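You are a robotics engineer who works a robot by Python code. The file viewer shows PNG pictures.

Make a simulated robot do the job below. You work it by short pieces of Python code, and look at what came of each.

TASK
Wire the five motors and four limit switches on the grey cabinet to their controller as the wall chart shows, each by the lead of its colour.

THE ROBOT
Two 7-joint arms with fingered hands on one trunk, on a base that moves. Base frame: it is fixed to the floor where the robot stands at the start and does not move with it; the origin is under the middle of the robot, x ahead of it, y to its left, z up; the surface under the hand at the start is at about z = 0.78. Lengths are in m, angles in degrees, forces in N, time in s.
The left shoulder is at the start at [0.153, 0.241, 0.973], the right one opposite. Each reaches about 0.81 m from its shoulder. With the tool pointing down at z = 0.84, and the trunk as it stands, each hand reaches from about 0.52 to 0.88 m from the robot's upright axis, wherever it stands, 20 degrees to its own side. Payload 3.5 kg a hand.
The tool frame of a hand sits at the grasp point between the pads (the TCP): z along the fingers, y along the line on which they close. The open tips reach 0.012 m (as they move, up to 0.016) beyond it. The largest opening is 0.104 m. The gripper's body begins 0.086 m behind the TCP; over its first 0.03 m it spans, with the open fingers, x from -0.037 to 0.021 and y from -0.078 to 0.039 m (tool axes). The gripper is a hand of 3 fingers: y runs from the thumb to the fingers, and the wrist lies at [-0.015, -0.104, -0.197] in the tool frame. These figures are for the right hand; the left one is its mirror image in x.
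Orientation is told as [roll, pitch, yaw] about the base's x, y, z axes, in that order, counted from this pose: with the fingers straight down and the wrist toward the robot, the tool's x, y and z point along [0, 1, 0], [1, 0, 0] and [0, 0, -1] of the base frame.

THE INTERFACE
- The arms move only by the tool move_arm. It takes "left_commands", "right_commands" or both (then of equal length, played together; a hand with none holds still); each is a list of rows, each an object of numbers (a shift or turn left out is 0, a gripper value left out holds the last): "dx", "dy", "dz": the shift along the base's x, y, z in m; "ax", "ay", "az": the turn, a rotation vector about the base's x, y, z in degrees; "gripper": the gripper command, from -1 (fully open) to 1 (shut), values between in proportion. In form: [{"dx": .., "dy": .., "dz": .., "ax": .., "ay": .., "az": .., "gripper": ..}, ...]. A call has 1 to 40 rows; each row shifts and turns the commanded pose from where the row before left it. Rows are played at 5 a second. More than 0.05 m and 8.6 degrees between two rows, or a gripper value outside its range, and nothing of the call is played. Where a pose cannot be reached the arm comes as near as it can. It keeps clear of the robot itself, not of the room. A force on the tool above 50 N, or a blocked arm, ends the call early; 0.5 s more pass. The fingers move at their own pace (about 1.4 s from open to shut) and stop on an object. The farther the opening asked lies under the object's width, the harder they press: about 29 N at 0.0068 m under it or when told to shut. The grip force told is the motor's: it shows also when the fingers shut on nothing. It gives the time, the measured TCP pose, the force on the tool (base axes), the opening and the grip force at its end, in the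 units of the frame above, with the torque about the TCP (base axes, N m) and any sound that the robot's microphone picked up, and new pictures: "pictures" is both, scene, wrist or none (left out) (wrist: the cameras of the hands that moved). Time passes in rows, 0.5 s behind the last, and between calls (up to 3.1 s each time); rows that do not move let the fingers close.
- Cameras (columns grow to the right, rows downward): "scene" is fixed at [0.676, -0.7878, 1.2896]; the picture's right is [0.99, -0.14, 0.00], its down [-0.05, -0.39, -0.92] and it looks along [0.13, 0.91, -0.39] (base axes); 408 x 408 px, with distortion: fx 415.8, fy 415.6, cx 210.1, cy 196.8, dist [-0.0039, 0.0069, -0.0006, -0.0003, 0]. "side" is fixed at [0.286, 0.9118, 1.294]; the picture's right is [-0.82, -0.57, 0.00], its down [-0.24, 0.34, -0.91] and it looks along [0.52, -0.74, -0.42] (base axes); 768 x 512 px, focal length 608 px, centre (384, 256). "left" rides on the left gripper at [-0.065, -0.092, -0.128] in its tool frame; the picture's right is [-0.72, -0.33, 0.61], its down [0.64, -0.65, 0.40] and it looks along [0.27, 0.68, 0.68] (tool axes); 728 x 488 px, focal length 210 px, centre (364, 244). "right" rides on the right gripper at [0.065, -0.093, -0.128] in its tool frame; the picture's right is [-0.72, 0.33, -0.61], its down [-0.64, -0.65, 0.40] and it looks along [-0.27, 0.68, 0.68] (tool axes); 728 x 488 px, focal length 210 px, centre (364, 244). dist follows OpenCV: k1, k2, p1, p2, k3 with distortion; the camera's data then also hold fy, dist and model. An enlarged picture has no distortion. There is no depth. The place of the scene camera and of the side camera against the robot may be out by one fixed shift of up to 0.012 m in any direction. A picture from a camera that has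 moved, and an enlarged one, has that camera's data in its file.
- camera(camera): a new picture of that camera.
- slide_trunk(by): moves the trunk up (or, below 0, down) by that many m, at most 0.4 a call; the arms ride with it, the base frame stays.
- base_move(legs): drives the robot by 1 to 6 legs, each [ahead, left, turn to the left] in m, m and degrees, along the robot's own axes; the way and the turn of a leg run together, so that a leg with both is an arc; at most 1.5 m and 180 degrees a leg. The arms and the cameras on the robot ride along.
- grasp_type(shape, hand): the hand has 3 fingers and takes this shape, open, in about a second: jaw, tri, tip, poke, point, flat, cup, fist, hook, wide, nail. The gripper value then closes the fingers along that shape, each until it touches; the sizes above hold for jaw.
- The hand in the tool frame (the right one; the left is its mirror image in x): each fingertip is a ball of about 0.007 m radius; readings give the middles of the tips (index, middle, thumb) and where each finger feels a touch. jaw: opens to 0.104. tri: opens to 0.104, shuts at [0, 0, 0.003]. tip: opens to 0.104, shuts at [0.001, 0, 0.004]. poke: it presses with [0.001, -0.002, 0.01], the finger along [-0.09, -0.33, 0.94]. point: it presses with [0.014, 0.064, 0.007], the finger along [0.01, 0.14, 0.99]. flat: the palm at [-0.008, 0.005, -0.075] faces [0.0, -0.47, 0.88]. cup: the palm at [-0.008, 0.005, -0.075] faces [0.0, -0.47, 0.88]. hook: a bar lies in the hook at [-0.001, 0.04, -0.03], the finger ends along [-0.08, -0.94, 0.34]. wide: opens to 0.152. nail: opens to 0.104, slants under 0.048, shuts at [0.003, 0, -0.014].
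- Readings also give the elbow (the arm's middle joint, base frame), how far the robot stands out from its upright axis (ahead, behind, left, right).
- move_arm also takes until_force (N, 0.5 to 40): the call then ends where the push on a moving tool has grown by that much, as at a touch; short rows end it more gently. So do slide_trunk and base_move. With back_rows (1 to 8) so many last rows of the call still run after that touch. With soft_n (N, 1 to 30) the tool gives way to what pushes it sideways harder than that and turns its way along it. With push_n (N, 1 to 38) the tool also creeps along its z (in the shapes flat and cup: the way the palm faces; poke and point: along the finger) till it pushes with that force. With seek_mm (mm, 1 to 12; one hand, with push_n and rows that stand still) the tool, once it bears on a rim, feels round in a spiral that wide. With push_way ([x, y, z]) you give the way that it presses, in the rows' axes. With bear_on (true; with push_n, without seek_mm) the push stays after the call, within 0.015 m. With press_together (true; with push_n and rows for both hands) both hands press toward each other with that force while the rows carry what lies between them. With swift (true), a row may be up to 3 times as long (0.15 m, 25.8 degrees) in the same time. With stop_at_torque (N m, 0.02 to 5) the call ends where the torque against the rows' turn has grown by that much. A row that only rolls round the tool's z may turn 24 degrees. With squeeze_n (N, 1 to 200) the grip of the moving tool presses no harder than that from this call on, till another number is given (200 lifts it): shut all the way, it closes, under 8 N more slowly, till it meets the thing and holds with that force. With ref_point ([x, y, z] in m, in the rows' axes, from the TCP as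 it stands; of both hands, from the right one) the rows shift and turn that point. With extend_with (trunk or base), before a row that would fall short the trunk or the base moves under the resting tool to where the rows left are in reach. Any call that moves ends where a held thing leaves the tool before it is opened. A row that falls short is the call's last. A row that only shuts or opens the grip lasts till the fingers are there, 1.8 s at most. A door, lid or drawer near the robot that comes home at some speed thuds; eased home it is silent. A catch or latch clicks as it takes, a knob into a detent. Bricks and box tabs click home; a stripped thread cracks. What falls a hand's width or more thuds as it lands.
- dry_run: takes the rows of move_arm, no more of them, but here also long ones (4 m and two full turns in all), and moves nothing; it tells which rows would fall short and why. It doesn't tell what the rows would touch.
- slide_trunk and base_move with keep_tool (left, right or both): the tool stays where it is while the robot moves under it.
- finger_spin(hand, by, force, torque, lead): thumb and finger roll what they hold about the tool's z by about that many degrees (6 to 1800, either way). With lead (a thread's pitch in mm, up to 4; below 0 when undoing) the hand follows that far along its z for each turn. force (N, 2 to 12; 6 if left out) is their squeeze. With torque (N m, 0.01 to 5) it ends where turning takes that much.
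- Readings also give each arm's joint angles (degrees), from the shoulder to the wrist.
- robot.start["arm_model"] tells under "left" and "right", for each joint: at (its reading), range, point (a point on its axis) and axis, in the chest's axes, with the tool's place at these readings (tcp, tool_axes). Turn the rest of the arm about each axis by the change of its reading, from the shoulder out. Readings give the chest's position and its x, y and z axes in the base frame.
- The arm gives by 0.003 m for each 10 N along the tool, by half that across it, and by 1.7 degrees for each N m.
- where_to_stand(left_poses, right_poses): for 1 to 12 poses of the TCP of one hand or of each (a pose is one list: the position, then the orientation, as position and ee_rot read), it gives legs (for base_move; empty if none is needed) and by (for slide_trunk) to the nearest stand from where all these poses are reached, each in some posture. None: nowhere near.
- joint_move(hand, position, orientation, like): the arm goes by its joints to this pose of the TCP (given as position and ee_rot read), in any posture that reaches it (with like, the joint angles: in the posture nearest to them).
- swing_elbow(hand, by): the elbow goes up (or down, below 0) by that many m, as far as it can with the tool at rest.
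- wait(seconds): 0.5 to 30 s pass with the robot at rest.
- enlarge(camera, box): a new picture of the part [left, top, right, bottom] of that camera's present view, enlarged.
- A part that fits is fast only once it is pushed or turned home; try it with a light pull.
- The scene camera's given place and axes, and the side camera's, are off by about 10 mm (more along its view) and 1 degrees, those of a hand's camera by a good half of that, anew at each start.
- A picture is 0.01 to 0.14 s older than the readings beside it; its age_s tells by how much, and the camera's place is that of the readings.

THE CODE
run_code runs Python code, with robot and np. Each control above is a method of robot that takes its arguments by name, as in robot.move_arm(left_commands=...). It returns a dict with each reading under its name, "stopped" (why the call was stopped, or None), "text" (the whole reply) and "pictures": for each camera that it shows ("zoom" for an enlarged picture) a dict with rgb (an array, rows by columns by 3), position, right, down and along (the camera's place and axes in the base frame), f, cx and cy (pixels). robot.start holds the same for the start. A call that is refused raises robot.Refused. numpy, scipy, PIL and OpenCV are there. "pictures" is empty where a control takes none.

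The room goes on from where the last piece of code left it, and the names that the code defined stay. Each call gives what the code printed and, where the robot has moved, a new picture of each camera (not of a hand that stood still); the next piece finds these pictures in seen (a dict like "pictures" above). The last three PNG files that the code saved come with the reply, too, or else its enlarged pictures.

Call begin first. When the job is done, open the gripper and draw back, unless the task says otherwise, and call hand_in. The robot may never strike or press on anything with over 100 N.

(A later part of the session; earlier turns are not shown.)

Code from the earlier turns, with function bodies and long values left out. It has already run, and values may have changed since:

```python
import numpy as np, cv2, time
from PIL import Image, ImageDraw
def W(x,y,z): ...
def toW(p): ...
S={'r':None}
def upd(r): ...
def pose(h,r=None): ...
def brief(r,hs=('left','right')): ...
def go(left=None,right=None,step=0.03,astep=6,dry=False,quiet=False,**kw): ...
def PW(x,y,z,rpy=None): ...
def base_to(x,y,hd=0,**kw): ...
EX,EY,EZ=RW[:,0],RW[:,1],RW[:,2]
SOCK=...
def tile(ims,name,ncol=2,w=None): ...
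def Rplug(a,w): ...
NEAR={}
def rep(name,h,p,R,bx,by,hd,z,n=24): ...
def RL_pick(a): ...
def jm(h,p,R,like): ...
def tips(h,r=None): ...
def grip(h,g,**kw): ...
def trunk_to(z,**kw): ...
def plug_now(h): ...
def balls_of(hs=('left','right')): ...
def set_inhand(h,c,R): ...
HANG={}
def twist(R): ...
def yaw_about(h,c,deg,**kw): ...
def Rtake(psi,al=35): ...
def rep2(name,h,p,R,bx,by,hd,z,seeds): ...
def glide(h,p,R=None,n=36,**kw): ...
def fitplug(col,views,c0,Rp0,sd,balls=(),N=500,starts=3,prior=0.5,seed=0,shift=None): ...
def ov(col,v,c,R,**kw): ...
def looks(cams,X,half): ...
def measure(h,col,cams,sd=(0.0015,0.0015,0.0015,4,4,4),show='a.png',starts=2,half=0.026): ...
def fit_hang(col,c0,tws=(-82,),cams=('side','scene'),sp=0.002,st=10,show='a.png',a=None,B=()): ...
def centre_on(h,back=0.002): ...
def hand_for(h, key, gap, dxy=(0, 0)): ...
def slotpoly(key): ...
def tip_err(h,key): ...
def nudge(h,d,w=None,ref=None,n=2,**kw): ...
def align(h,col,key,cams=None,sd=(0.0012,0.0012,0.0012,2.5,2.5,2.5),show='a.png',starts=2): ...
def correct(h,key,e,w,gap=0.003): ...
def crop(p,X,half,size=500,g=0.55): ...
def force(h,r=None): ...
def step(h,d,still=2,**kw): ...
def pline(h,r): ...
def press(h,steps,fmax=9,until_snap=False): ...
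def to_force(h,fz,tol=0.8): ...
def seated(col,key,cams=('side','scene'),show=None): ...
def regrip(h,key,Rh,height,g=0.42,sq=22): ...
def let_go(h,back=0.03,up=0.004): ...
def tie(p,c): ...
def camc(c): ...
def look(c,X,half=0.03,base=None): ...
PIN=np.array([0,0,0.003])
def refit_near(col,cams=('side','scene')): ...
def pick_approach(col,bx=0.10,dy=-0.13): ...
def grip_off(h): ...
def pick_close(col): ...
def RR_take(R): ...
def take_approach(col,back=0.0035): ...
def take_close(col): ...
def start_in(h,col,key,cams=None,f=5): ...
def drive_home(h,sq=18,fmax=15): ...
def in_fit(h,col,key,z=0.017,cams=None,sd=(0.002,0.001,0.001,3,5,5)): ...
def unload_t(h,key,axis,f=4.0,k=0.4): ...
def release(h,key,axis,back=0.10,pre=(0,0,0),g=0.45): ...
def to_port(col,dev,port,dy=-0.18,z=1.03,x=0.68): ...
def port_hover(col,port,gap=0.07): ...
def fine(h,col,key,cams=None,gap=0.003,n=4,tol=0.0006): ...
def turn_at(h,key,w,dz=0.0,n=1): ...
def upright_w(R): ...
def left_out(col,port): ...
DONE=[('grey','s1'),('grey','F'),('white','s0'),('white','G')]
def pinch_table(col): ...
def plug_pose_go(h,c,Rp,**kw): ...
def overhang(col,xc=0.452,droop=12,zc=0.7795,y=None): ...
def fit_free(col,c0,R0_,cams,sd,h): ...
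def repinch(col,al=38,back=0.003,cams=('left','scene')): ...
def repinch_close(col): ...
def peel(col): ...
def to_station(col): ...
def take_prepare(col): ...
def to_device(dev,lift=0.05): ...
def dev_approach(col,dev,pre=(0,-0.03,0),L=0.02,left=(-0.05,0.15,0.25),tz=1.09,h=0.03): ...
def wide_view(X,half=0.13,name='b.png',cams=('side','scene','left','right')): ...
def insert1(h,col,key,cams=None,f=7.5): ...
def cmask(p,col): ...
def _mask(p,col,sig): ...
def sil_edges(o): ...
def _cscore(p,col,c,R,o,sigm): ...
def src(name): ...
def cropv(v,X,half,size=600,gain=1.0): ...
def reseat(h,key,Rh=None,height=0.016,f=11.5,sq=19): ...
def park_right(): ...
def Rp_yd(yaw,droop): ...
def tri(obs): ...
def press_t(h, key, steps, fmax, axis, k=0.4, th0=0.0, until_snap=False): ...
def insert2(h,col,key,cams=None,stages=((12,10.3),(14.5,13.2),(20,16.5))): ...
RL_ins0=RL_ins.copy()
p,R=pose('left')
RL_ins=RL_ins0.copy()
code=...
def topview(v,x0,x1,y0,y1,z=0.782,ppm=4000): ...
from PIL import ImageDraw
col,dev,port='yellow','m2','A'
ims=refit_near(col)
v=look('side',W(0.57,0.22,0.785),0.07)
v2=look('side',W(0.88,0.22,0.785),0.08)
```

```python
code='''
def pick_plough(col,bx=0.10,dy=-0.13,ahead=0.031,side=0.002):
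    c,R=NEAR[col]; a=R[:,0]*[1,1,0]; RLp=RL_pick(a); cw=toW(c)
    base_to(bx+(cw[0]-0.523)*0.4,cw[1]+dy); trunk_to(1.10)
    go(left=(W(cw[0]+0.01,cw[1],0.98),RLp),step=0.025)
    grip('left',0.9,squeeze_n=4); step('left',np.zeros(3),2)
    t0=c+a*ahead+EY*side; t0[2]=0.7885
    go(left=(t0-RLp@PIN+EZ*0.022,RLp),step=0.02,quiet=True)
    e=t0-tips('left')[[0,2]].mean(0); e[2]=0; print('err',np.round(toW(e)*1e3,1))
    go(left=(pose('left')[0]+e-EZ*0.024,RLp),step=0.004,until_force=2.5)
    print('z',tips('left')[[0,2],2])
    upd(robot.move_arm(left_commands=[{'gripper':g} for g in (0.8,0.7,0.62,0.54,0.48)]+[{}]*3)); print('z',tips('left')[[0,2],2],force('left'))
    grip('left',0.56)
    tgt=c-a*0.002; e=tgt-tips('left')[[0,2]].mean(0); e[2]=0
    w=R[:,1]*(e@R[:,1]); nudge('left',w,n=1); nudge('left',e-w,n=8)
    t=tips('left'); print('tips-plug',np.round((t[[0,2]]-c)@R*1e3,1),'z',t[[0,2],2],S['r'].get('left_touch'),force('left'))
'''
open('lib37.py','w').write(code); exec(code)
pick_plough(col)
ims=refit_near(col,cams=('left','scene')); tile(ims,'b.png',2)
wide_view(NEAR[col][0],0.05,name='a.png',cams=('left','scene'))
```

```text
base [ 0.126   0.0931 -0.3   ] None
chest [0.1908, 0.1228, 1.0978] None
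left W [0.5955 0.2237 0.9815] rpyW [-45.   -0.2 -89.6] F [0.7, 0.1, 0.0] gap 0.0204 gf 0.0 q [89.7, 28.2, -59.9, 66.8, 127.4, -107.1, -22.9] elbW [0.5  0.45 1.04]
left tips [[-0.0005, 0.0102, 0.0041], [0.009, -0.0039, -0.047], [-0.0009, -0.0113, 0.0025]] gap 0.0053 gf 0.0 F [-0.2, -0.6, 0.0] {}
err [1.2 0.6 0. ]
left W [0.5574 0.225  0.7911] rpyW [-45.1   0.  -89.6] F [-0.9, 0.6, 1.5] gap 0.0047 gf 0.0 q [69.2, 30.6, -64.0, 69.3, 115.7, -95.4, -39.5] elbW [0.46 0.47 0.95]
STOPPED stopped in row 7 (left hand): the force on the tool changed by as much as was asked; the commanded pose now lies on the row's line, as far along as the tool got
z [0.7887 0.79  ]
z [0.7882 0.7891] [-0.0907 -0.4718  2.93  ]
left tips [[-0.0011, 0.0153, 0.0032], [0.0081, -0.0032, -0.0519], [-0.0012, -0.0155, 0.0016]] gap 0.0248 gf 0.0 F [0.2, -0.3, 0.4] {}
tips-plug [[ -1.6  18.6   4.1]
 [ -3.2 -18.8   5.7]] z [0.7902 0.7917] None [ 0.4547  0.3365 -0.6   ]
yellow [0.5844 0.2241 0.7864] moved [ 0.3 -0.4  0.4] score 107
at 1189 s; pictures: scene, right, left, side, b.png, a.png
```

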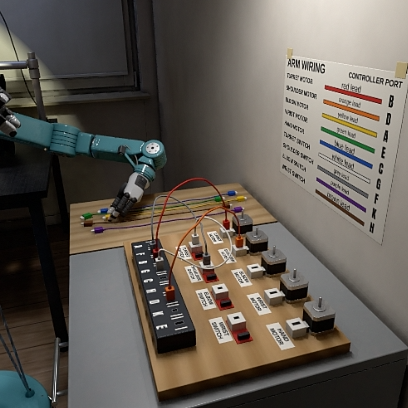

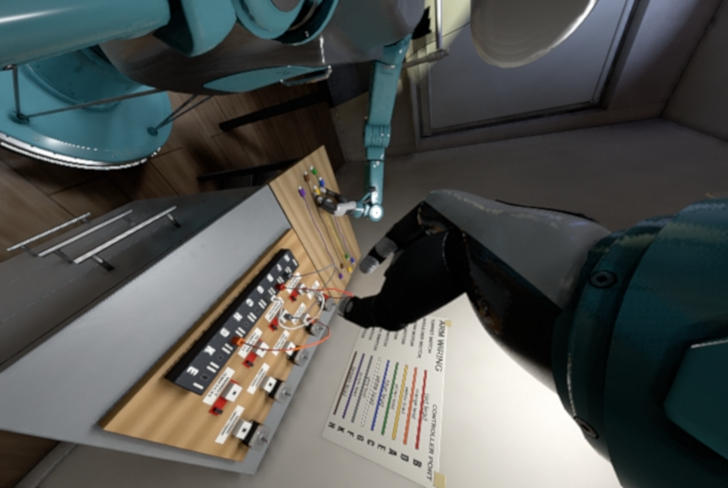

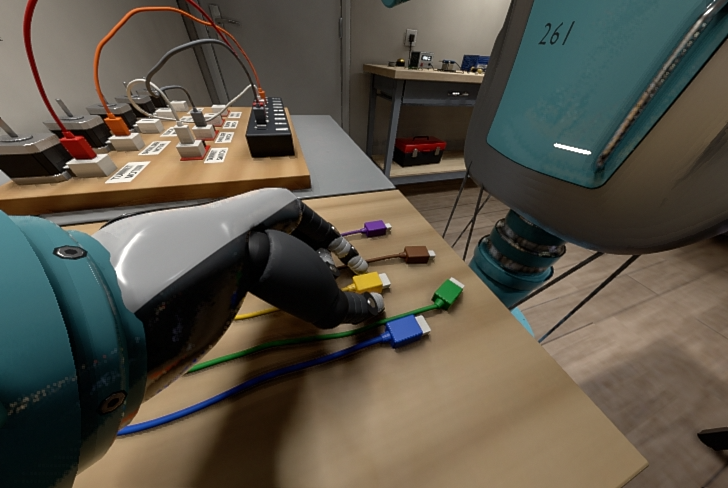

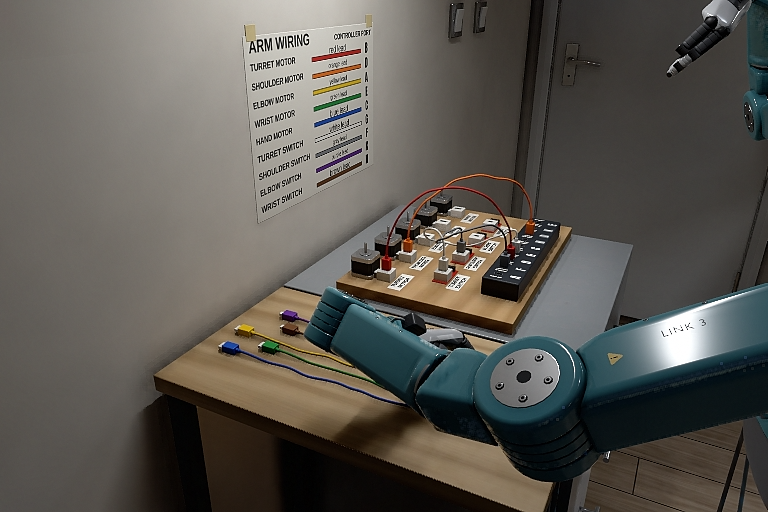

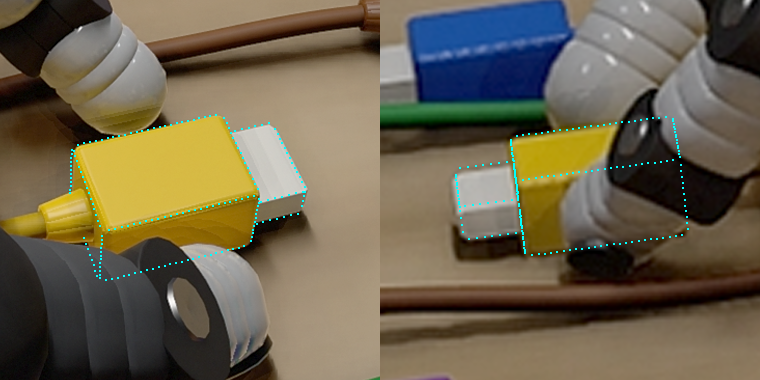

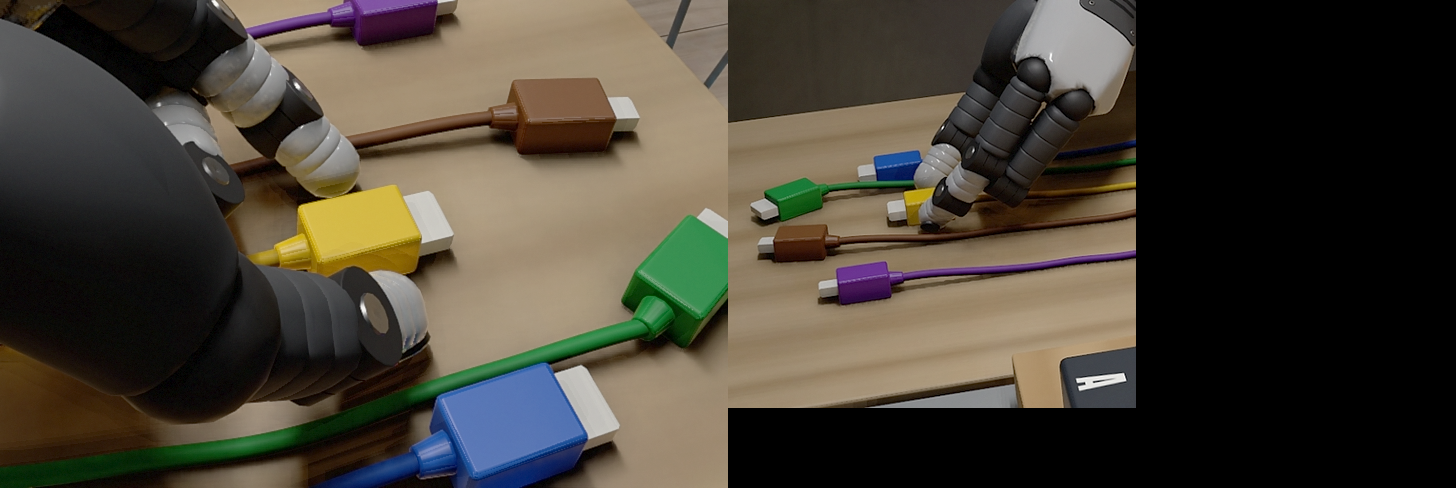

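```python
code='''
def overhang(col,xc=0.452,droop=12,zc=0.7795,y=None,zl=0.813):
    c,R=plug_now('left'); cw=toW(c); y=cw[1] if y is None else y
    nudge('left',EZ*(zl-c[2]),n=2)
    plug_pose_go('left',W(xc,y,zl-0.003),Rplug(-EX,-EY),step=0.01,quiet=True)
    a=-EX*np.cos(np.radians(droop))-EZ*np.sin(np.radians(droop))
    plug_pose_go('left',W(xc,y,zc),Rplug(a,-EY),step=0.006,astep=3,until_force=2.5)
'''
open('lib38.py','w').write(code); exec(code)
ims=pinch_table(col)
if S['r']['left_finger_gap']>0.007:
    overhang(col,y=0.221)
    if S['r']['left_finger_gap']>0.007:
        grip('left',0.3); step('left',np.zeros(3),4)
        ims+=repinch(col)
tile(ims,'a.png',3)
```

```text
left tips [[-0.0013, 0.0136, 0.0052], [0.0086, -0.0038, -0.0477], [-0.0024, -0.0131, 0.0039]] gap 0.0075 gf 5.3 F [-0.2, 0.0, 5.9] {'left_touch': [[0.0019, 0.0106, 0.008], None, [0.0017, -0.0114, 0.0087]]}
z [0.7887 0.7903]
fit [56.9] d [-2.1  1.2 -1.2 -0.3 -1.8 -3.2] alt [-2.1  1.2 -1.2 -0.3 -1.8 -3.2] inhand mm [1.4 1.4 7.5] alpha -47.0 ay -3.9 shifts {}
grip off [-2.  -1.5  3.9]
left W [0.457  0.2238 0.7847] rpyW [-31.1  -1.5 -86.1] F [0.1, 0.5, -0.6] gap 0.0113 gf 3.0 q [54.7, 51.0, -59.8, 113.2, 105.0, -73.2, -28.0] elbW [0.38 0.55 0.95]
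left tips [[0.0005, 0.026, 0.0049], [0.0072, -0.0048, -0.0469], [0.0004, -0.0266, 0.0023]] gap 0.0358 gf 0.1 F [-0.2, -0.7, -0.9] {}
free [0.4555 0.2235 0.7723] axis [-0.92 -0.   -0.39] w [ 0.03 -1.   -0.05] [104, 104] {'scene': [-1.8, 0.3, 0.9]}
left W [0.4589 0.2246 0.7753] rpyW [-29.1   3.2 -88.4] F [1.0, 0.1, 0.2] gap 0.0358 gf 0.0 q [57.2, 48.6, -62.2, 113.0, 100.3, -76.0, -25.0] elbW [0.39 0.54 0.95]
free [0.455  0.2245 0.7719] axis [-0.92 -0.   -0.4 ] w [ 0.02 -1.   -0.04] [114, 114] {'scene': [-1.5, 0.3, 1.0]}
  e (a,w,t) mm [-0.6  0.4  1.1]
at 1203 s; pictures: scene, left, side, a.png
```

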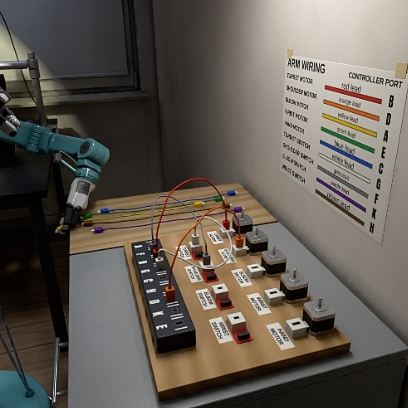

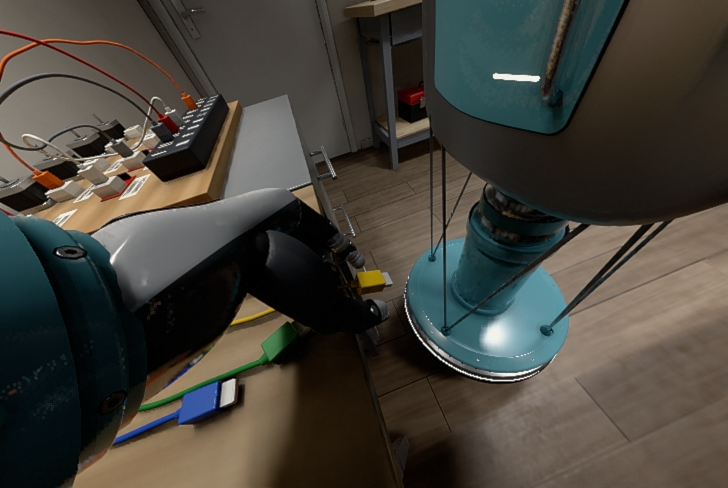

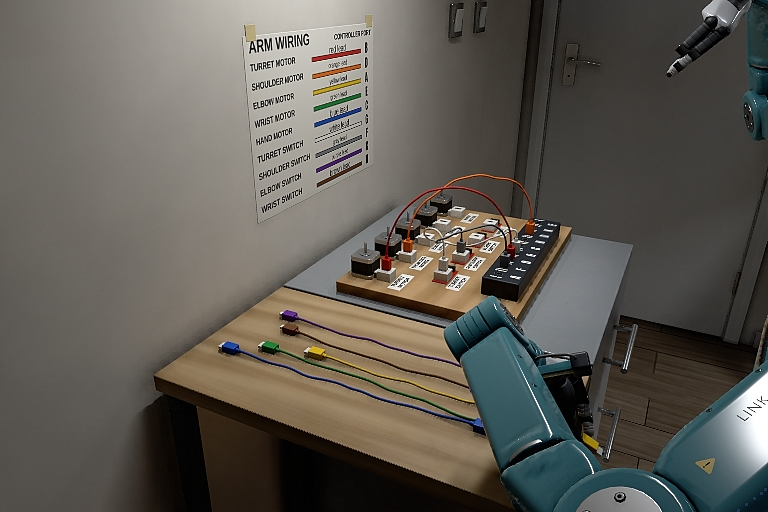

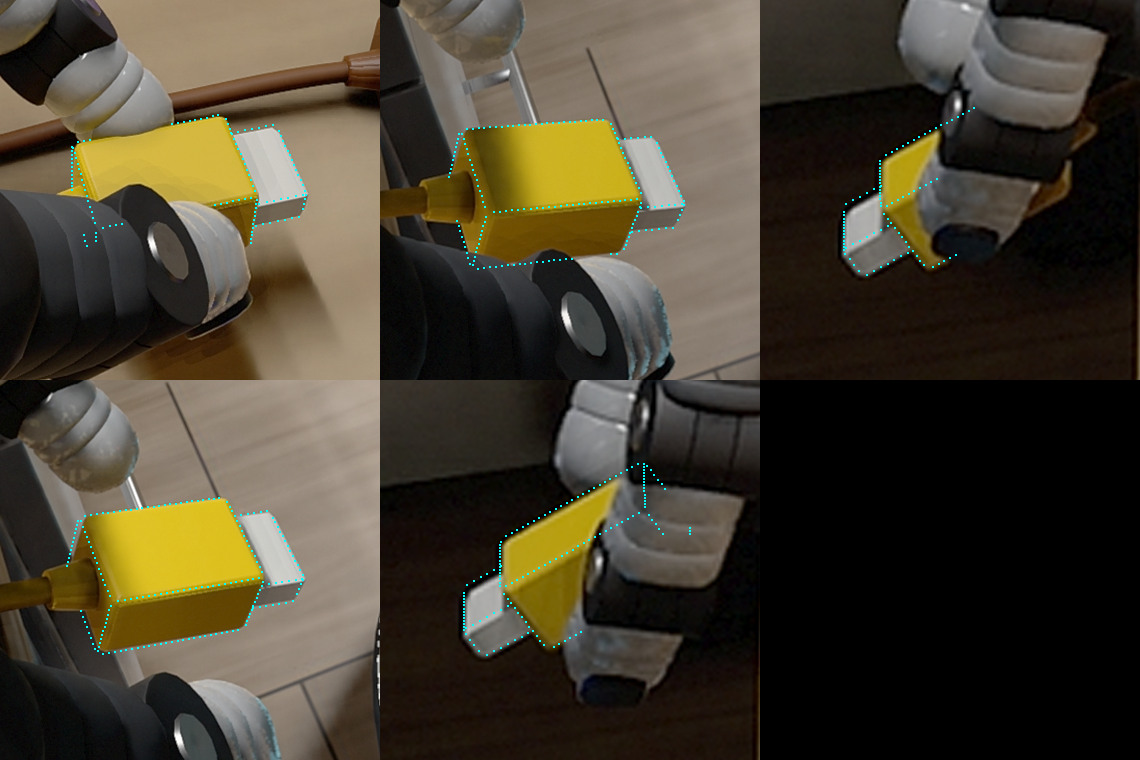

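```python
ims=repinch_close(col)
off=grip_off('left')
if abs(off[2])<2.2 and S['r']['left_grasp_force']>7:
    peel(col); ims+=to_station(col)
tile(ims,'a.png',4)
```

```text
left tips [[-0.0007, 0.0203, 0.0038], [0.0089, -0.0046, -0.0466], [-0.0001, -0.0211, 0.0032]] gap 0.0249 gf 0.0 F [-0.2, 0.4, 0.2] {}
left tips [[-0.0007, 0.0106, 0.0043], [0.0092, -0.0029, -0.0489], [0.0, -0.0146, 0.0024]] gap 0.0098 gf 4.7 F [-0.4, -0.4, 0.0] {'left_touch': [[-0.0007, 0.0056, 0.0043], None, [-0.0014, -0.0089, 0.0036]]}
left tips [[-0.0014, 0.0111, 0.0056], [0.0082, -0.002, -0.0583], [-0.0003, -0.0143, 0.0029]] gap 0.0065 gf 9.2 F [0.1, -0.1, -0.1] {'left_touch': [[-0.0016, 0.0059, 0.005], None, [-0.0013, -0.0089, 0.0025]]}
fit [98.7, 98.7] d [ 0.3 -2.   0.1 -1.5  0.7 -2.9] alt [ 0.3 -2.   0.1 -1.5  0.7 -2.9] inhand mm [-2.1 -1.9  5. ] alpha -36.8 ay -3.0 shifts {'scene': [-1.6, 0.2, 0.6]}
grip off [-1.3  0.2 -0.6]
left W [0.6913 0.1976 1.3113] rpyW [-90.   -0.2   0.3] F [-0.7, -0.9, 0.5] gap 0.0054 gf 9.3 q [108.9, 52.2, -56.6, 100.5, 100.3, -36.1, 91.3] elbW [0.43 0.56 1.12]
chest [0.1646, 0.12, 1.1735] None
base [ 0.1103  0.1697 -0.2   ] None
left W [0.6945 0.046  1.3844] rpyW [-90.   -0.1   0.4] F [-0.1, -0.3, 0.0] gap 0.0054 gf 8.6 q [97.7, 7.0, -45.7, 80.6, 55.7, -45.7, 106.9] elbW [0.49 0.42 1.18]
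hang [0.6945 0.0836 1.0064] twist -19.4 axis [ 0.004  0.017 -1.   ] [(149, -19), (118, -1), (107, 58)] {'side': [0.1, 0.1, -0.2], 'scene': [-0.2, 0.1, 0.4]}
at 1235 s; pictures: scene, right, left, side, a.png
```

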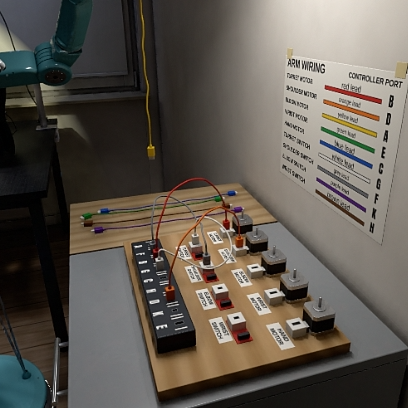

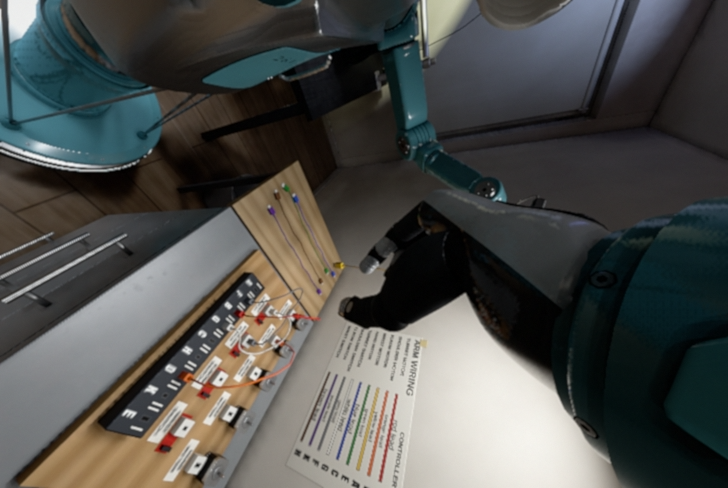

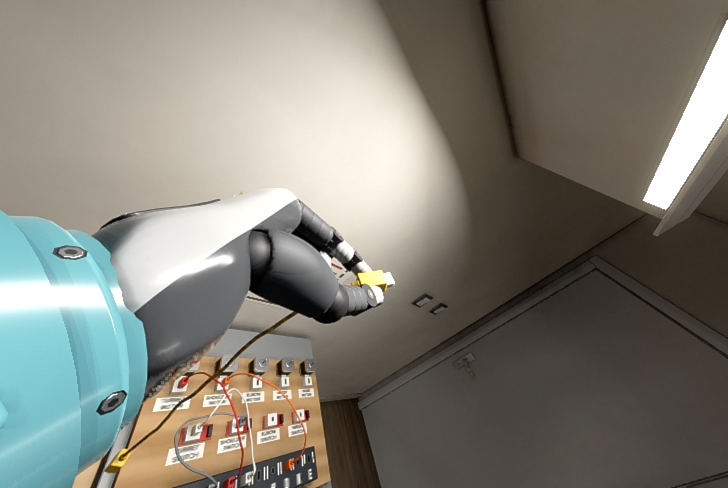

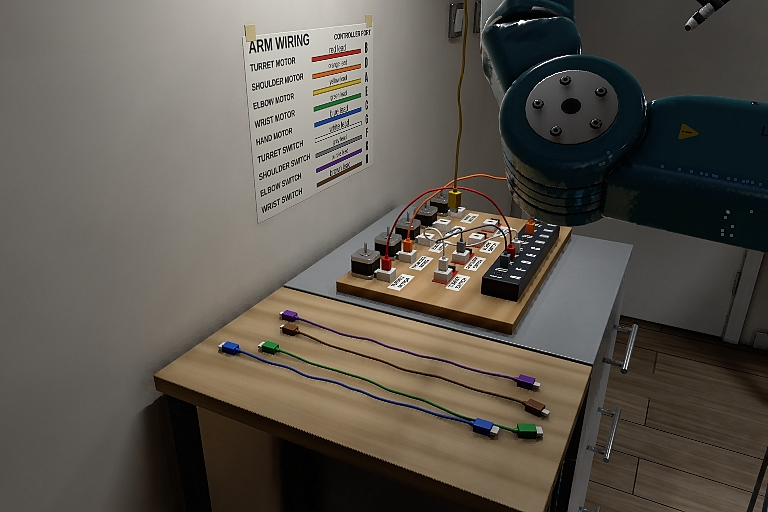

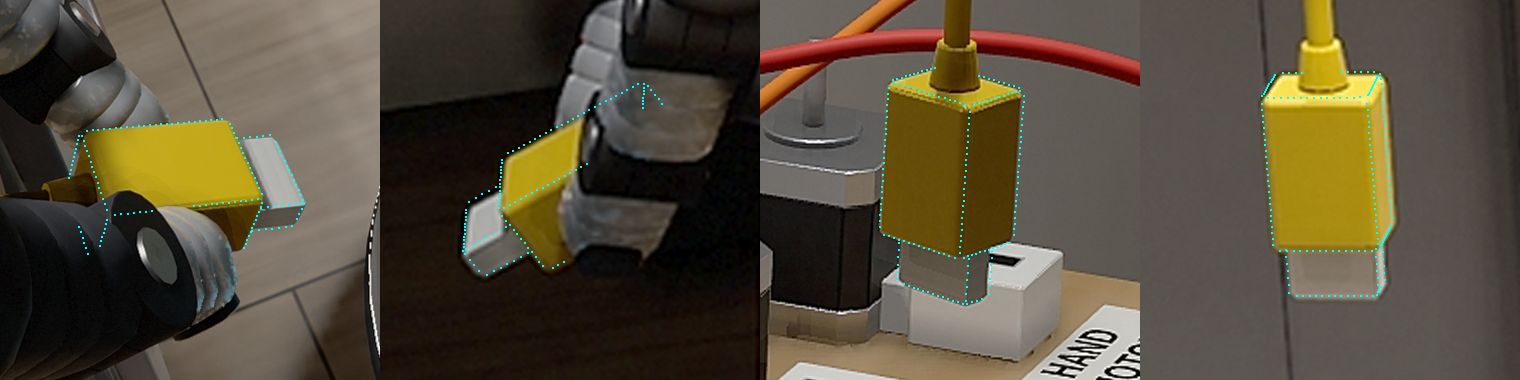

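```python
take_prepare(col); ims=take_approach(col,back=0.0042)
e=HANG['c']-HANG['R'][:,0]*0.0042-tips('right')[[0,2]].mean(0); el=e@HANG['R']
if abs(el[1])<0.002 and abs(el[0])<0.0028: ims+=take_close(col)
tile(ims,'a.png',3)
```

```text
psi -19
right tips [[0.0001, 0.0246, 0.0041], [-0.0084, -0.0029, -0.0467], [0.0, -0.0264, 0.0037]] gap 0.0343 gf 0.1 F [1.1, -0.4, -0.3] {'left_touch': [[-0.0007, 0.0067, 0.0041], None, [-0.0009, -0.0088, 0.0035]]}
right W [0.5833 0.1004 1.0194] rpyW [-34.9  -0.7  70.9] F [0.2, -0.4, -0.7] gap 0.0346 gf 0.0 q [70.1, 32.3, -55.1, 131.8, 43.7, -86.6, -2.3] elbW [ 0.42 -0.21  1.06]
right W [0.6933 0.0837 1.0146] rpyW [-35.1  -1.3  70.5] F [0.2, -1.2, 0.1] gap 0.0346 gf 0.1 q [72.5, 30.4, -53.9, 108.1, 47.8, -72.9, -18.5] elbW [ 0.43 -0.2   1.06]
hang [0.6961 0.0803 1.0066] twist -19.7 axis [ 0.009  0.01  -1.   ] [(152, -20)] {'side': [-0.8, 0.0, -0.8], 'scene': [-1.1, -0.0, -0.6], 'right': [0.0, 0.0, 0.0]}
  e (a,w,t) mm [0.6 1.7 1.5]
hang [0.6952 0.0788 1.0044] twist -19.8 axis [ 0.01   0.005 -1.   ] [(150, -20)] {'side': [0.7, -0.0, 0.7], 'scene': [-0.4, 0.6, 1.7], 'right': [0.0, 0.0, 0.0]}
  e (a,w,t) mm [-0.2  2.3  0.1]
hang [0.6958 0.0797 1.0058] twist -19.8 axis [ 0.005  0.008 -1.   ] [(152, -20)] {'side': [-0.2, 0.0, -0.3], 'scene': [-0.9, 0.2, 0.2], 'right': [0.0, 0.0, 0.0]}
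  e (a,w,t) mm [-0.5 -0.4  0. ]
right tips [[0.0002, 0.017, 0.0029], [-0.0093, -0.0037, -0.0488], [0.001, -0.0185, 0.0026]] gap 0.0266 gf 0.1 F [-0.5, 0.0, 0.0] {'left_touch': [[-0.001, 0.0062, 0.0042], None, [-0.0011, -0.0085, 0.0042]]}
right tips [[0.0001, 0.0116, 0.0046], [-0.0082, -0.0041, -0.0523], [0.0005, -0.0117, 0.003]] gap 0.0038 gf 5.0 F [0.0, -0.1, 1.0] {'left_touch': [[-0.0008, 0.0074, 0.0039], None, [-0.0009, -0.0085, 0.0027]], 'right_touch': [[0.0005, 0.0069, 0.0041], None, [-0.0002, -0.0047, 0.0045]]}
right tips [[0.0019, 0.011, 0.0043], [-0.0081, -0.0035, -0.0574], [-0.0005, -0.009, 0.003]] gap 0.0042 gf 9.2 F [0.9, 0.1, 0.8] {'left_touch': [[0.0002, 0.0068, 0.0054], None, [0.0003, -0.0077, 0.0023]], 'right_touch': [[0.0012, 0.0072, 0.0044], None, [0.0013, -0.0047, 0.0047]]}
fit [105.9, 105.9] d [ 0.2  0.1 -1.2 -3.4 -4.9  0.6] alt [ 0.2  0.1 -1.2 -3.4 -4.9  0.7] inhand mm [2.6 0.2 7. ] alpha 34.3 ay -5.7 shifts {'side': [-0.0, 0.2, -0.5], 'scene': [-0.8, 0.2, 0.3]}
grip off [-3.9 -0.3 -0.4]
at 1256 s; pictures: scene, right, left, side, a.png
```

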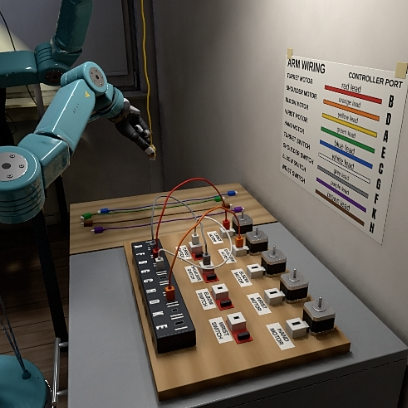

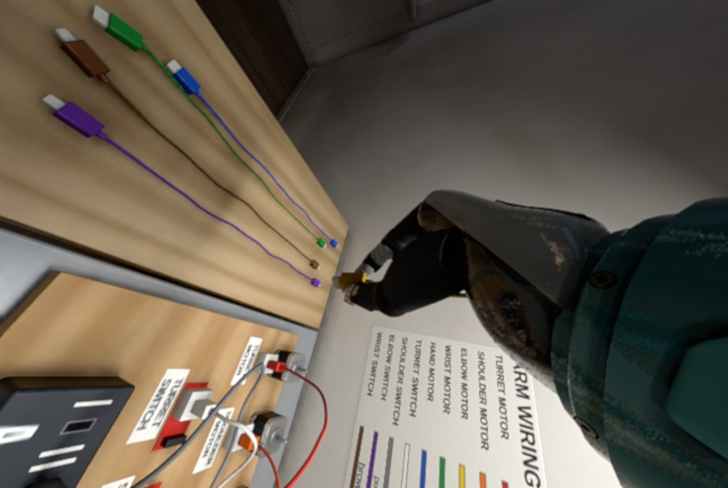

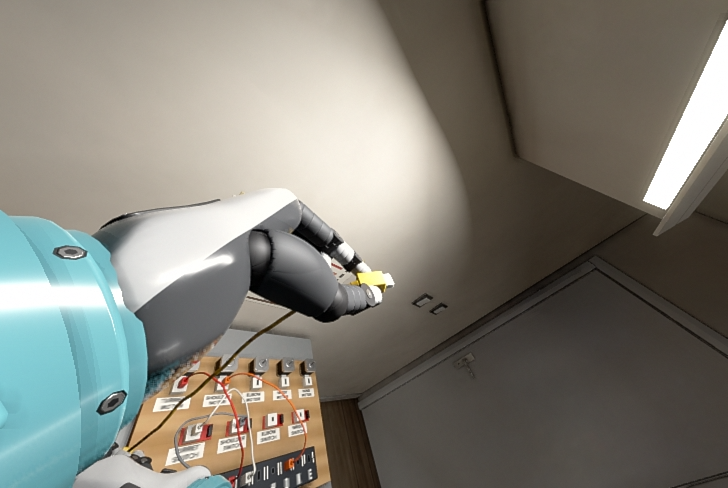

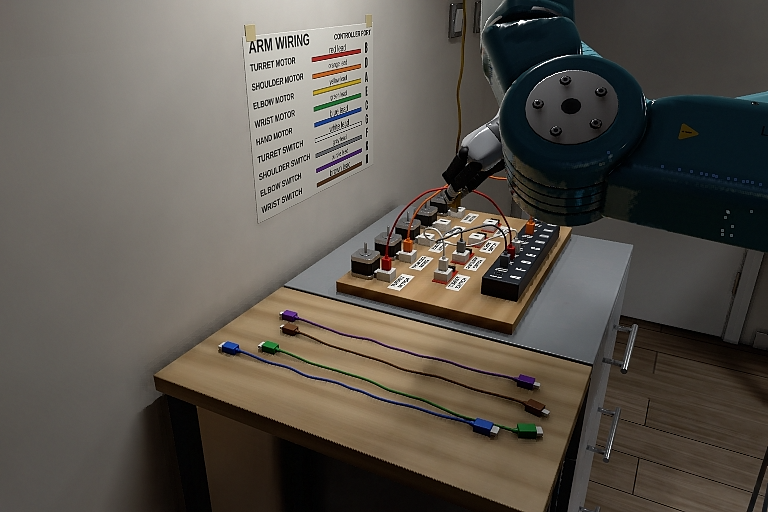

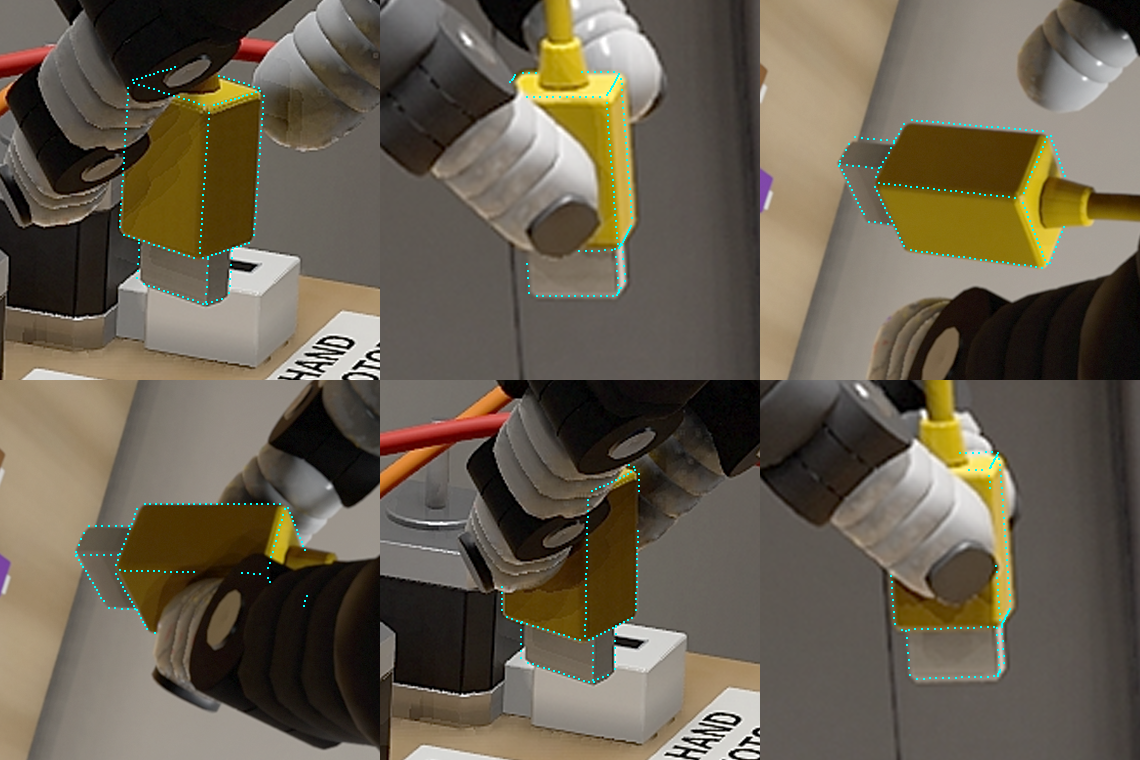

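```python
to_device(dev,lift=0.07)
r=dev_approach(col,dev,pre=(0.004,-0.02,0),L=0.0,left=(-0.05,0.14,0.26))
nudge('left',EZ*0.02-EX*0.01,n=3); r=upd(robot.swing_elbow(hand='left',by=0.2)); brief(r)
wide_view(SOCK[dev]+EZ*0.05-EX*0.03,0.09,cams=('side','scene','right'))
```

```text
base [ 0.1387 -0.0908 -0.6   ] None
left W [ 0.7525 -0.0642  1.3042] rpyW [-75.    0.3  -0.1] F [0.7, 0.1, -0.9] gap 0.0066 gf 9.2 q [91.2, 27.6, -41.6, 85.0, 79.3, -55.6, 78.4] elbW [0.49 0.27 1.15]
right W [ 0.8034 -0.1805  1.0836] rpyW [-34.   -5.6  86.7] F [0.7, -0.5, -0.5] gap 0.0038 gf 8.9 q [83.7, 23.2, -47.2, 75.8, 75.5, -68.1, -56.4] elbW [ 0.49 -0.43  1.11]
left W [ 0.8015 -0.0521  1.1102] rpyW [-70.1   0.2   0. ] F [0.4, 0.7, -0.3] gap 0.007 gf 8.6 q [76.0, 18.9, -23.9, 87.8, 65.7, -64.8, 64.4] elbW [0.51 0.23 0.97]
right W [ 0.8504 -0.2139  0.8878] rpyW [-34.1  -5.6  87. ] F [-0.8, -0.5, 0.2] gap 0.0031 gf 9.2 q [71.5, 18.5, -31.9, 70.4, 66.1, -67.9, -73.3] elbW [ 0.5  -0.42  0.95]
left W [ 0.7994 -0.0518  1.0799] rpyW [-69.8  -0.4   0.2] F [0.0, 0.0, 0.2] gap 0.0062 gf 8.8 q [71.6, 19.5, -24.0, 89.7, 65.0, -62.3, 62.4] elbW [0.51 0.24 0.95]
right W [ 0.8478 -0.1922  0.8592] rpyW [-34.2  -6.1  87. ] F [0.6, 0.4, -0.6] gap 0.0013 gf 9.8 q [68.7, 16.4, -33.1, 70.2, 64.0, -64.1, -73.2] elbW [ 0.49 -0.4   0.94]
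left W [ 0.7868 -0.0511  1.0991] rpyW [-69.9  -0.5  -0.4] F [-0.8, -0.2, -1.0] gap 0.0062 gf 9.0 q [123.6, 42.0, -106.0, 91.9, 119.1, -13.2, 61.9] elbW [0.48 0.33 1.16]
right W [ 0.8475 -0.1919  0.8596] rpyW [-34.3  -6.1  87. ] F [-0.2, -0.2, -0.4] gap 0.0013 gf 8.7 q [68.7, 16.4, -33.1, 70.2, 64.0, -64.1, -73.3] elbW [ 0.49 -0.4   0.94]
at 1278 s; pictures: scene, right, left, side, b.png
```

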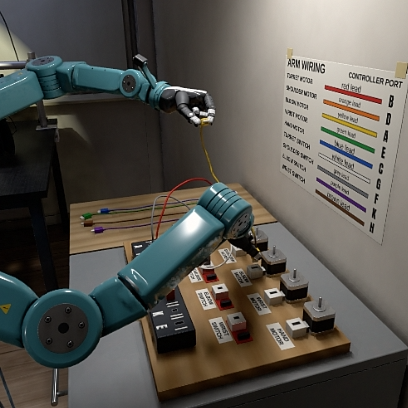

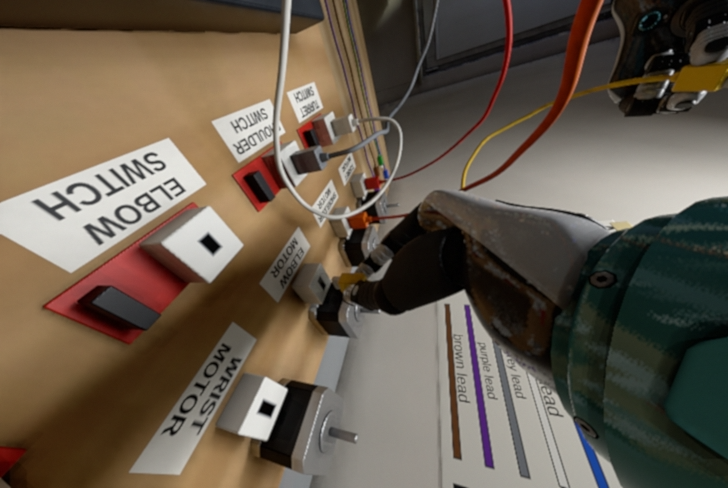

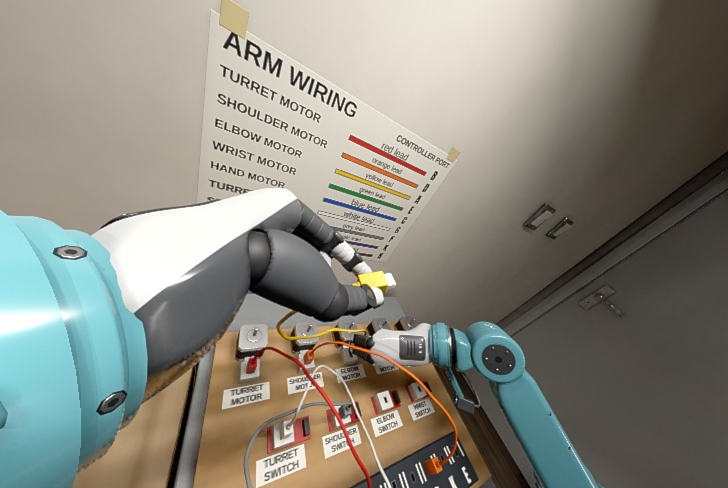

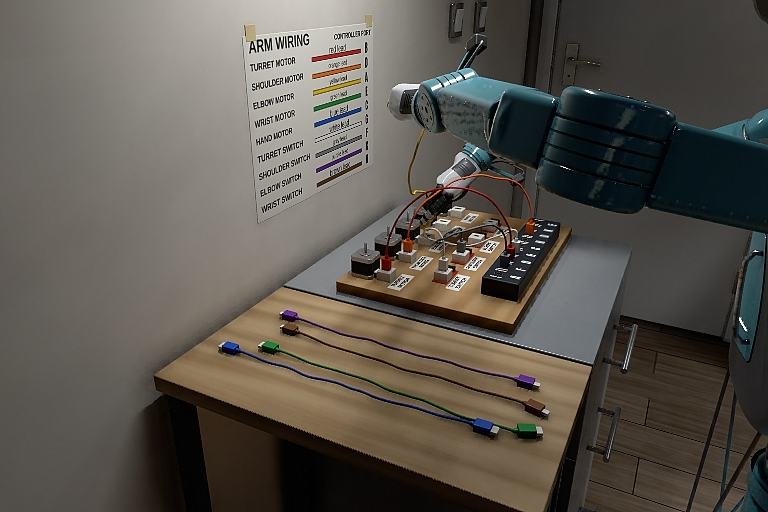

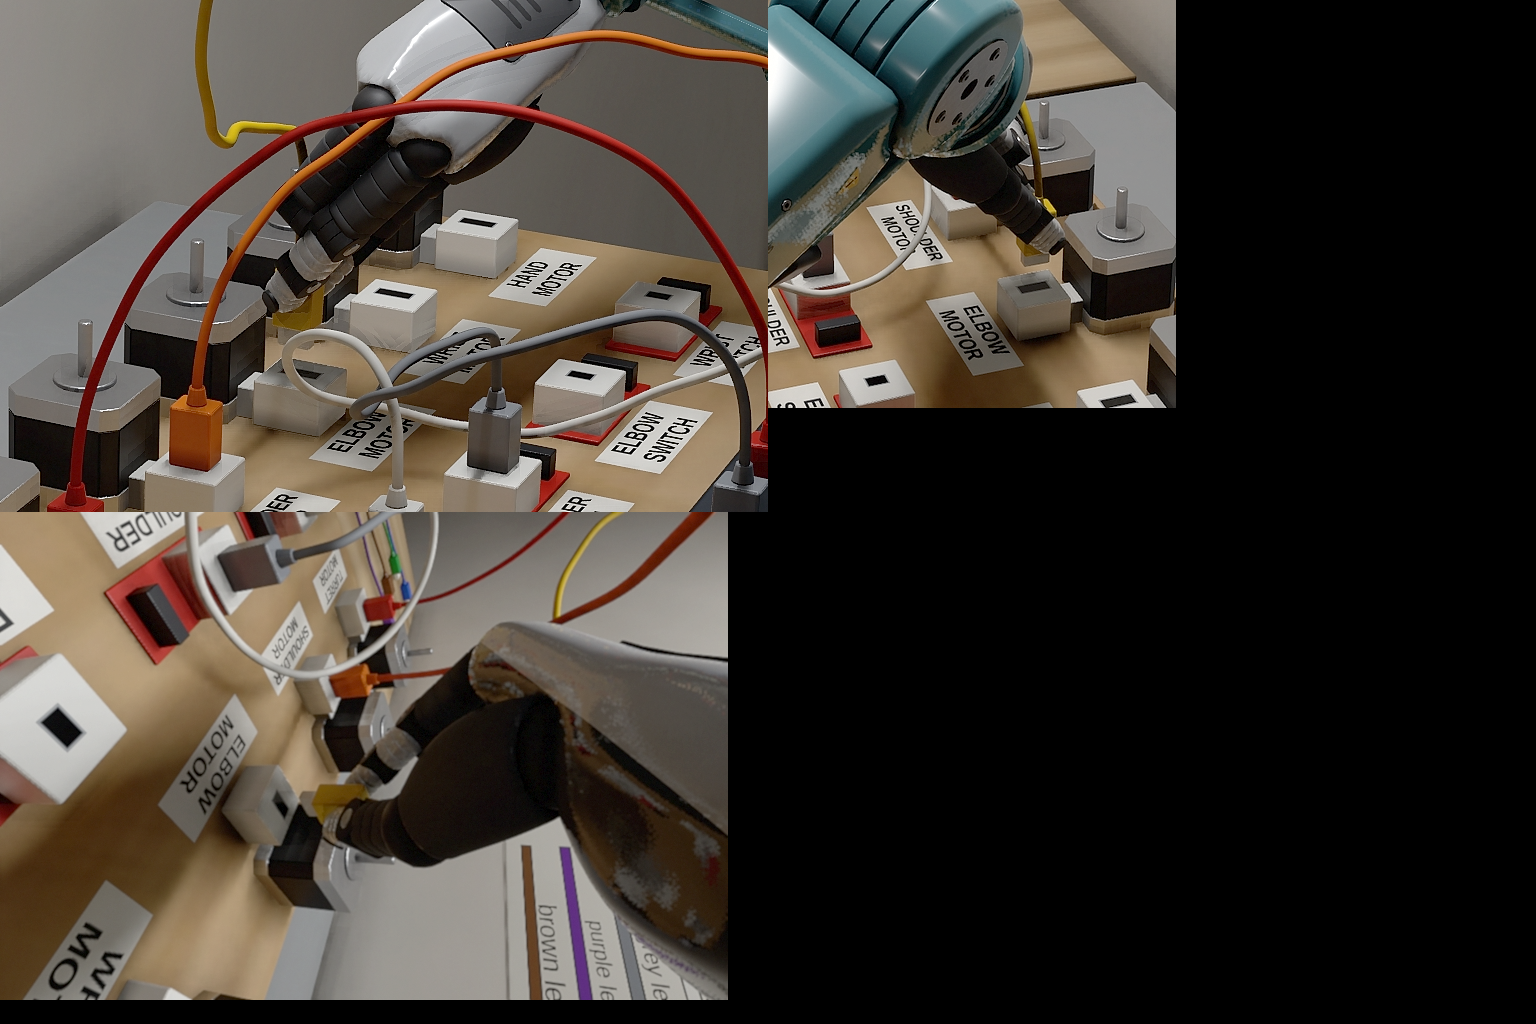

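```python
print(S['r']['right_fingertips'],S['r']['right_touch'])
ims=measure('right',col,['right','side','scene'],sd=(0.0015,0.0015,0.0015,10,5,5),show='a.png',starts=3); print('grip off',grip_off('right'))
c,R=plug_now('right'); print(twist(R),toW(R[:,0]),np.round((tips('right')[[0,2]]-c)@R*1e3,1))
```

```text
[[0.0008, 0.0114, 0.0043], [-0.0076, -0.0015, -0.0584], [-0.0001, -0.0106, 0.004]] [[-0.0004, 0.0076, 0.0043], None, [0.0001, -0.0047, 0.0041]]
fit [105.0, 104.3, 104.3] d [ 0.6  1.6 -0.4  0.9  1.4 -0.1] alt [ 0.6  1.6 -0.4  0.8  1.4 -0.1] inhand mm [1.7 0.7 8.5] alpha 34.5 ay -4.3 shifts {'side': [-0.3, 0.3, -1.1], 'scene': [-0.8, 0.2, -0.2]}
grip off [-4.2 -1.4  0.6]
-0.7817033195906617 [-0.0017  0.0314 -0.9995] [[ -4.7  -1.2 -10.4]
 [ -3.8  -1.5  11.6]]
at 1278 s; pictures: a.png
```

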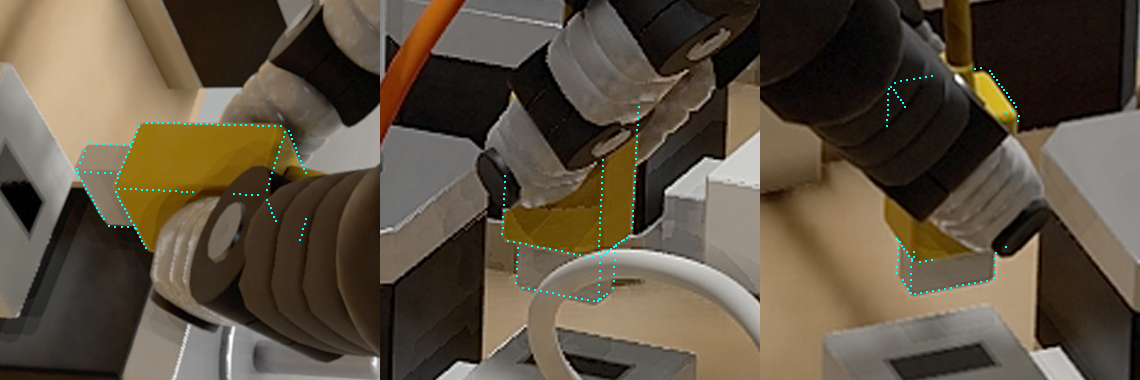

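```python
code='''
def tiltk(v): k=float(np.linalg.norm(v)); return v/k,k
def insert1(h,col,key,cams=None,f=7.5):
    axis,k=tiltk(EX*0.47+EY*0.12) if h=='right' else (S['lax'],S['lk']); th0=0.3 if h=='right' else 0.0
    S['th']=0; S['heard']=[]; S['ins']=(axis,k,th0)
    press_t(h,key,[0.003,0.002]+[0.0015]*8,f,axis,k=k,th0=th0,until_snap=True)
    e,c,R=in_fit(h,col,key,z=0.016,cams=cams,sd=(0.002,0.001,0.001,3,4,4)); ims=list(S['ims'])
    w=upright_w(R); w=w-EZ*(w@EZ)
    if 2.5<np.linalg.norm(w)<14 and not S['heard']:
        print('upright',np.round(toW(w),1)); turn_at(h,key,w*0.85,0,3)
        e,c,R=in_fit(h,col,key,z=0.0155,cams=cams,sd=(0.002,0.001,0.001,3,4,4)); ims+=S['ims']
    S['ims']=ims; return e
'''
open('lib39.py','w').write(code); exec(code)
ims=fine('right',col,dev)
e=insert1('right',col,dev); ims+=S['ims'][-3:]
if e[2]<-1.8 and not S['odd']:
    e=insert2('right',col,dev); ims+=S['ims'][-3:]
tile(ims,'a.png',3,w=380)
```

```text
align [105.3, 105.3] d [-0.7 -1.7  0.9  2.1  1.3 -0.3] alt [-0.7 -1.6  0.9  2.1  1.4 -0.3] {'right': (0.93, [-0.8, 1.3, 0.2])} 
   tip err mm [ 1.12  3.05 11.33] rot fix [-3.1 -0.5  2.9] inhand [3.2 1.1 6.3] tips [0.0008, 0.0114, 0.0043] [0.0002, -0.0106, 0.0043]
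align [106.0, 106.0] d [1.  1.7 0.4 0.7 1.  0.5] alt [1.  1.7 0.3 0.7 0.9 0.5] {'right': (0.91, [-1.5, 1.2, -0.7])} 
   tip err mm [ 0.44  0.31 10.79] rot fix [-1.5  0.6  1.7] inhand [4.  1.8 7.8] tips [0.0008, 0.0114, 0.0043] [0.0002, -0.0106, 0.0043]
align [102.7, 102.3] d [-0.9  1.4  1.3  0.  -0.2 -0.3] alt [-0.9  1.3  1.4 -0.3  0.3  0.2] {'right': (0.87, [-0.5, 0.9, 0.3])} 
   tip err mm [-0.36  0.75  2.91] rot fix [-1.3  0.2  1.8] inhand [2.7 1.5 7.4] tips [0.0008, 0.0114, 0.0043] [0.0002, -0.0106, 0.0043]
align [102.8, 102.7] d [ 0.3  0.5  1.  -0.1  0.5  0.6] alt [0.3 0.5 1.  0.1 0.5 0.5] {'right': (0.82, [-1.4, 0.9, -0.9])} 
   tip err mm [-0.54  0.01  2.96] rot fix [-1.7  0.8  1.7] inhand [4.1 1.3 7.9] tips [0.0008, 0.0114, 0.0043] [0.0002, -0.0106, 0.0043]
  z 0.8482 F [-0.2  0.1  0.4] gf 8.6 gap 0.0013  
  z 0.846 F [-0.3 -0.2  2. ] gf 8.4 gap 0.0013  
  z 0.8446 F [ 0.  -0.5  4. ] gf 9.1 gap 0.0013  
  z 0.8452 F [0.1 0.3 5.1] gf 9.3 gap 0.0013  
  z 0.8444 F [-0.3  0.4  6. ] gf 8.7 gap 0.0013  
  z 0.8434 F [-0.1 -0.1  6.6] gf 8.9 gap 0.0014  
  z 0.8438 F [-0.3 -0.2  7.7] gf 8.4 gap 0.0027  
tip now mm [ 0.2  1.5 -2.4] centre [-0.  -0.3 16.4] axis [ 0.011  0.091 -0.996] twist 1.3 [89, 89]
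upright [-5.2  0.7  0. ]
  z 0.8436 F [0.1 0.5 8.3] gf 8.9 gap 0.0027  
  z 0.8429 F [0.5 0.7 8.6] gf 9.6 gap 0.0027  
  z 0.8436 F [-0.1  0.6  7.5] gf 9.1 gap 0.0027  
tip now mm [ 1.3  2.2 -2.8] centre [ 0.7  0.1 16. ] axis [ 0.033  0.111 -0.993] twist -2.3 [75, 75]
right tips [[0.0007, 0.0108, 0.0039], [-0.0076, -0.0015, -0.0584], [-0.0002, -0.0096, 0.0027]] gap 0.0035 gf 12.1 F [-1.2, 0.5, 7.7] {'left_touch': [[-0.0006, 0.0056, 0.0041], None, [-0.0016, -0.009, 0.0041]], 'right_touch': [[-0.0002, 0.007, 0.0046], None, [0.0003, -0.0051, 0.0045]]}
  z 0.8432 F [0.2 0.5 8.9] gf 11.8 gap 0.0029  
  z 0.8407 F [ 0.2 -0.  10.7] gf 12.4 gap 0.0029  
tip now mm [ 1.3  2.2 -3. ] centre [ 0.4  0.6 15.8] axis [ 0.046  0.084 -0.995] twist -0.9 [66, 63]
upright [-4.8  2.6  0. ]
  z 0.8408 F [0.3 0.3 7.3] gf 12.7 gap 0.003  
  z 0.8405 F [1.2 0.7 7.2] gf 12.0 gap 0.0029 snap 
heard ['snap']
right tips [[0.0021, 0.011, 0.0047], [-0.0076, -0.0015, -0.0584], [0.001, -0.0096, 0.0026]] gap 0.0029 gf 15.7 F [2.2, 1.8, 6.3] {'left_touch': [[-0.0026, 0.0069, 0.0047], None, [-0.0009, -0.0083, 0.0028]], 'right_touch': [[0.0013, 0.0076, 0.0046], None, [0.0008, -0.0055, 0.0043]]}
  z 0.8391 F [0.9 1.3 8.1] gf 16.2 gap 0.0027  
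  z 0.8387 F [0.  0.8 9.9] gf 15.9 gap 0.0027  
  z 0.8402 F [-0.7  0.2 11.4] gf 16.5 gap 0.0027  
tip now mm [ 0.7  0.2 -7.2] centre [ 1.2  1.4 11.7] axis [-0.025 -0.063 -0.998] twist 1.1 [60, 59]
tips [[-0.1, 10.1, 14.6], [0.6, -10.6, 17.0]]
at 1297 s; pictures: scene, right, side, a.png
```

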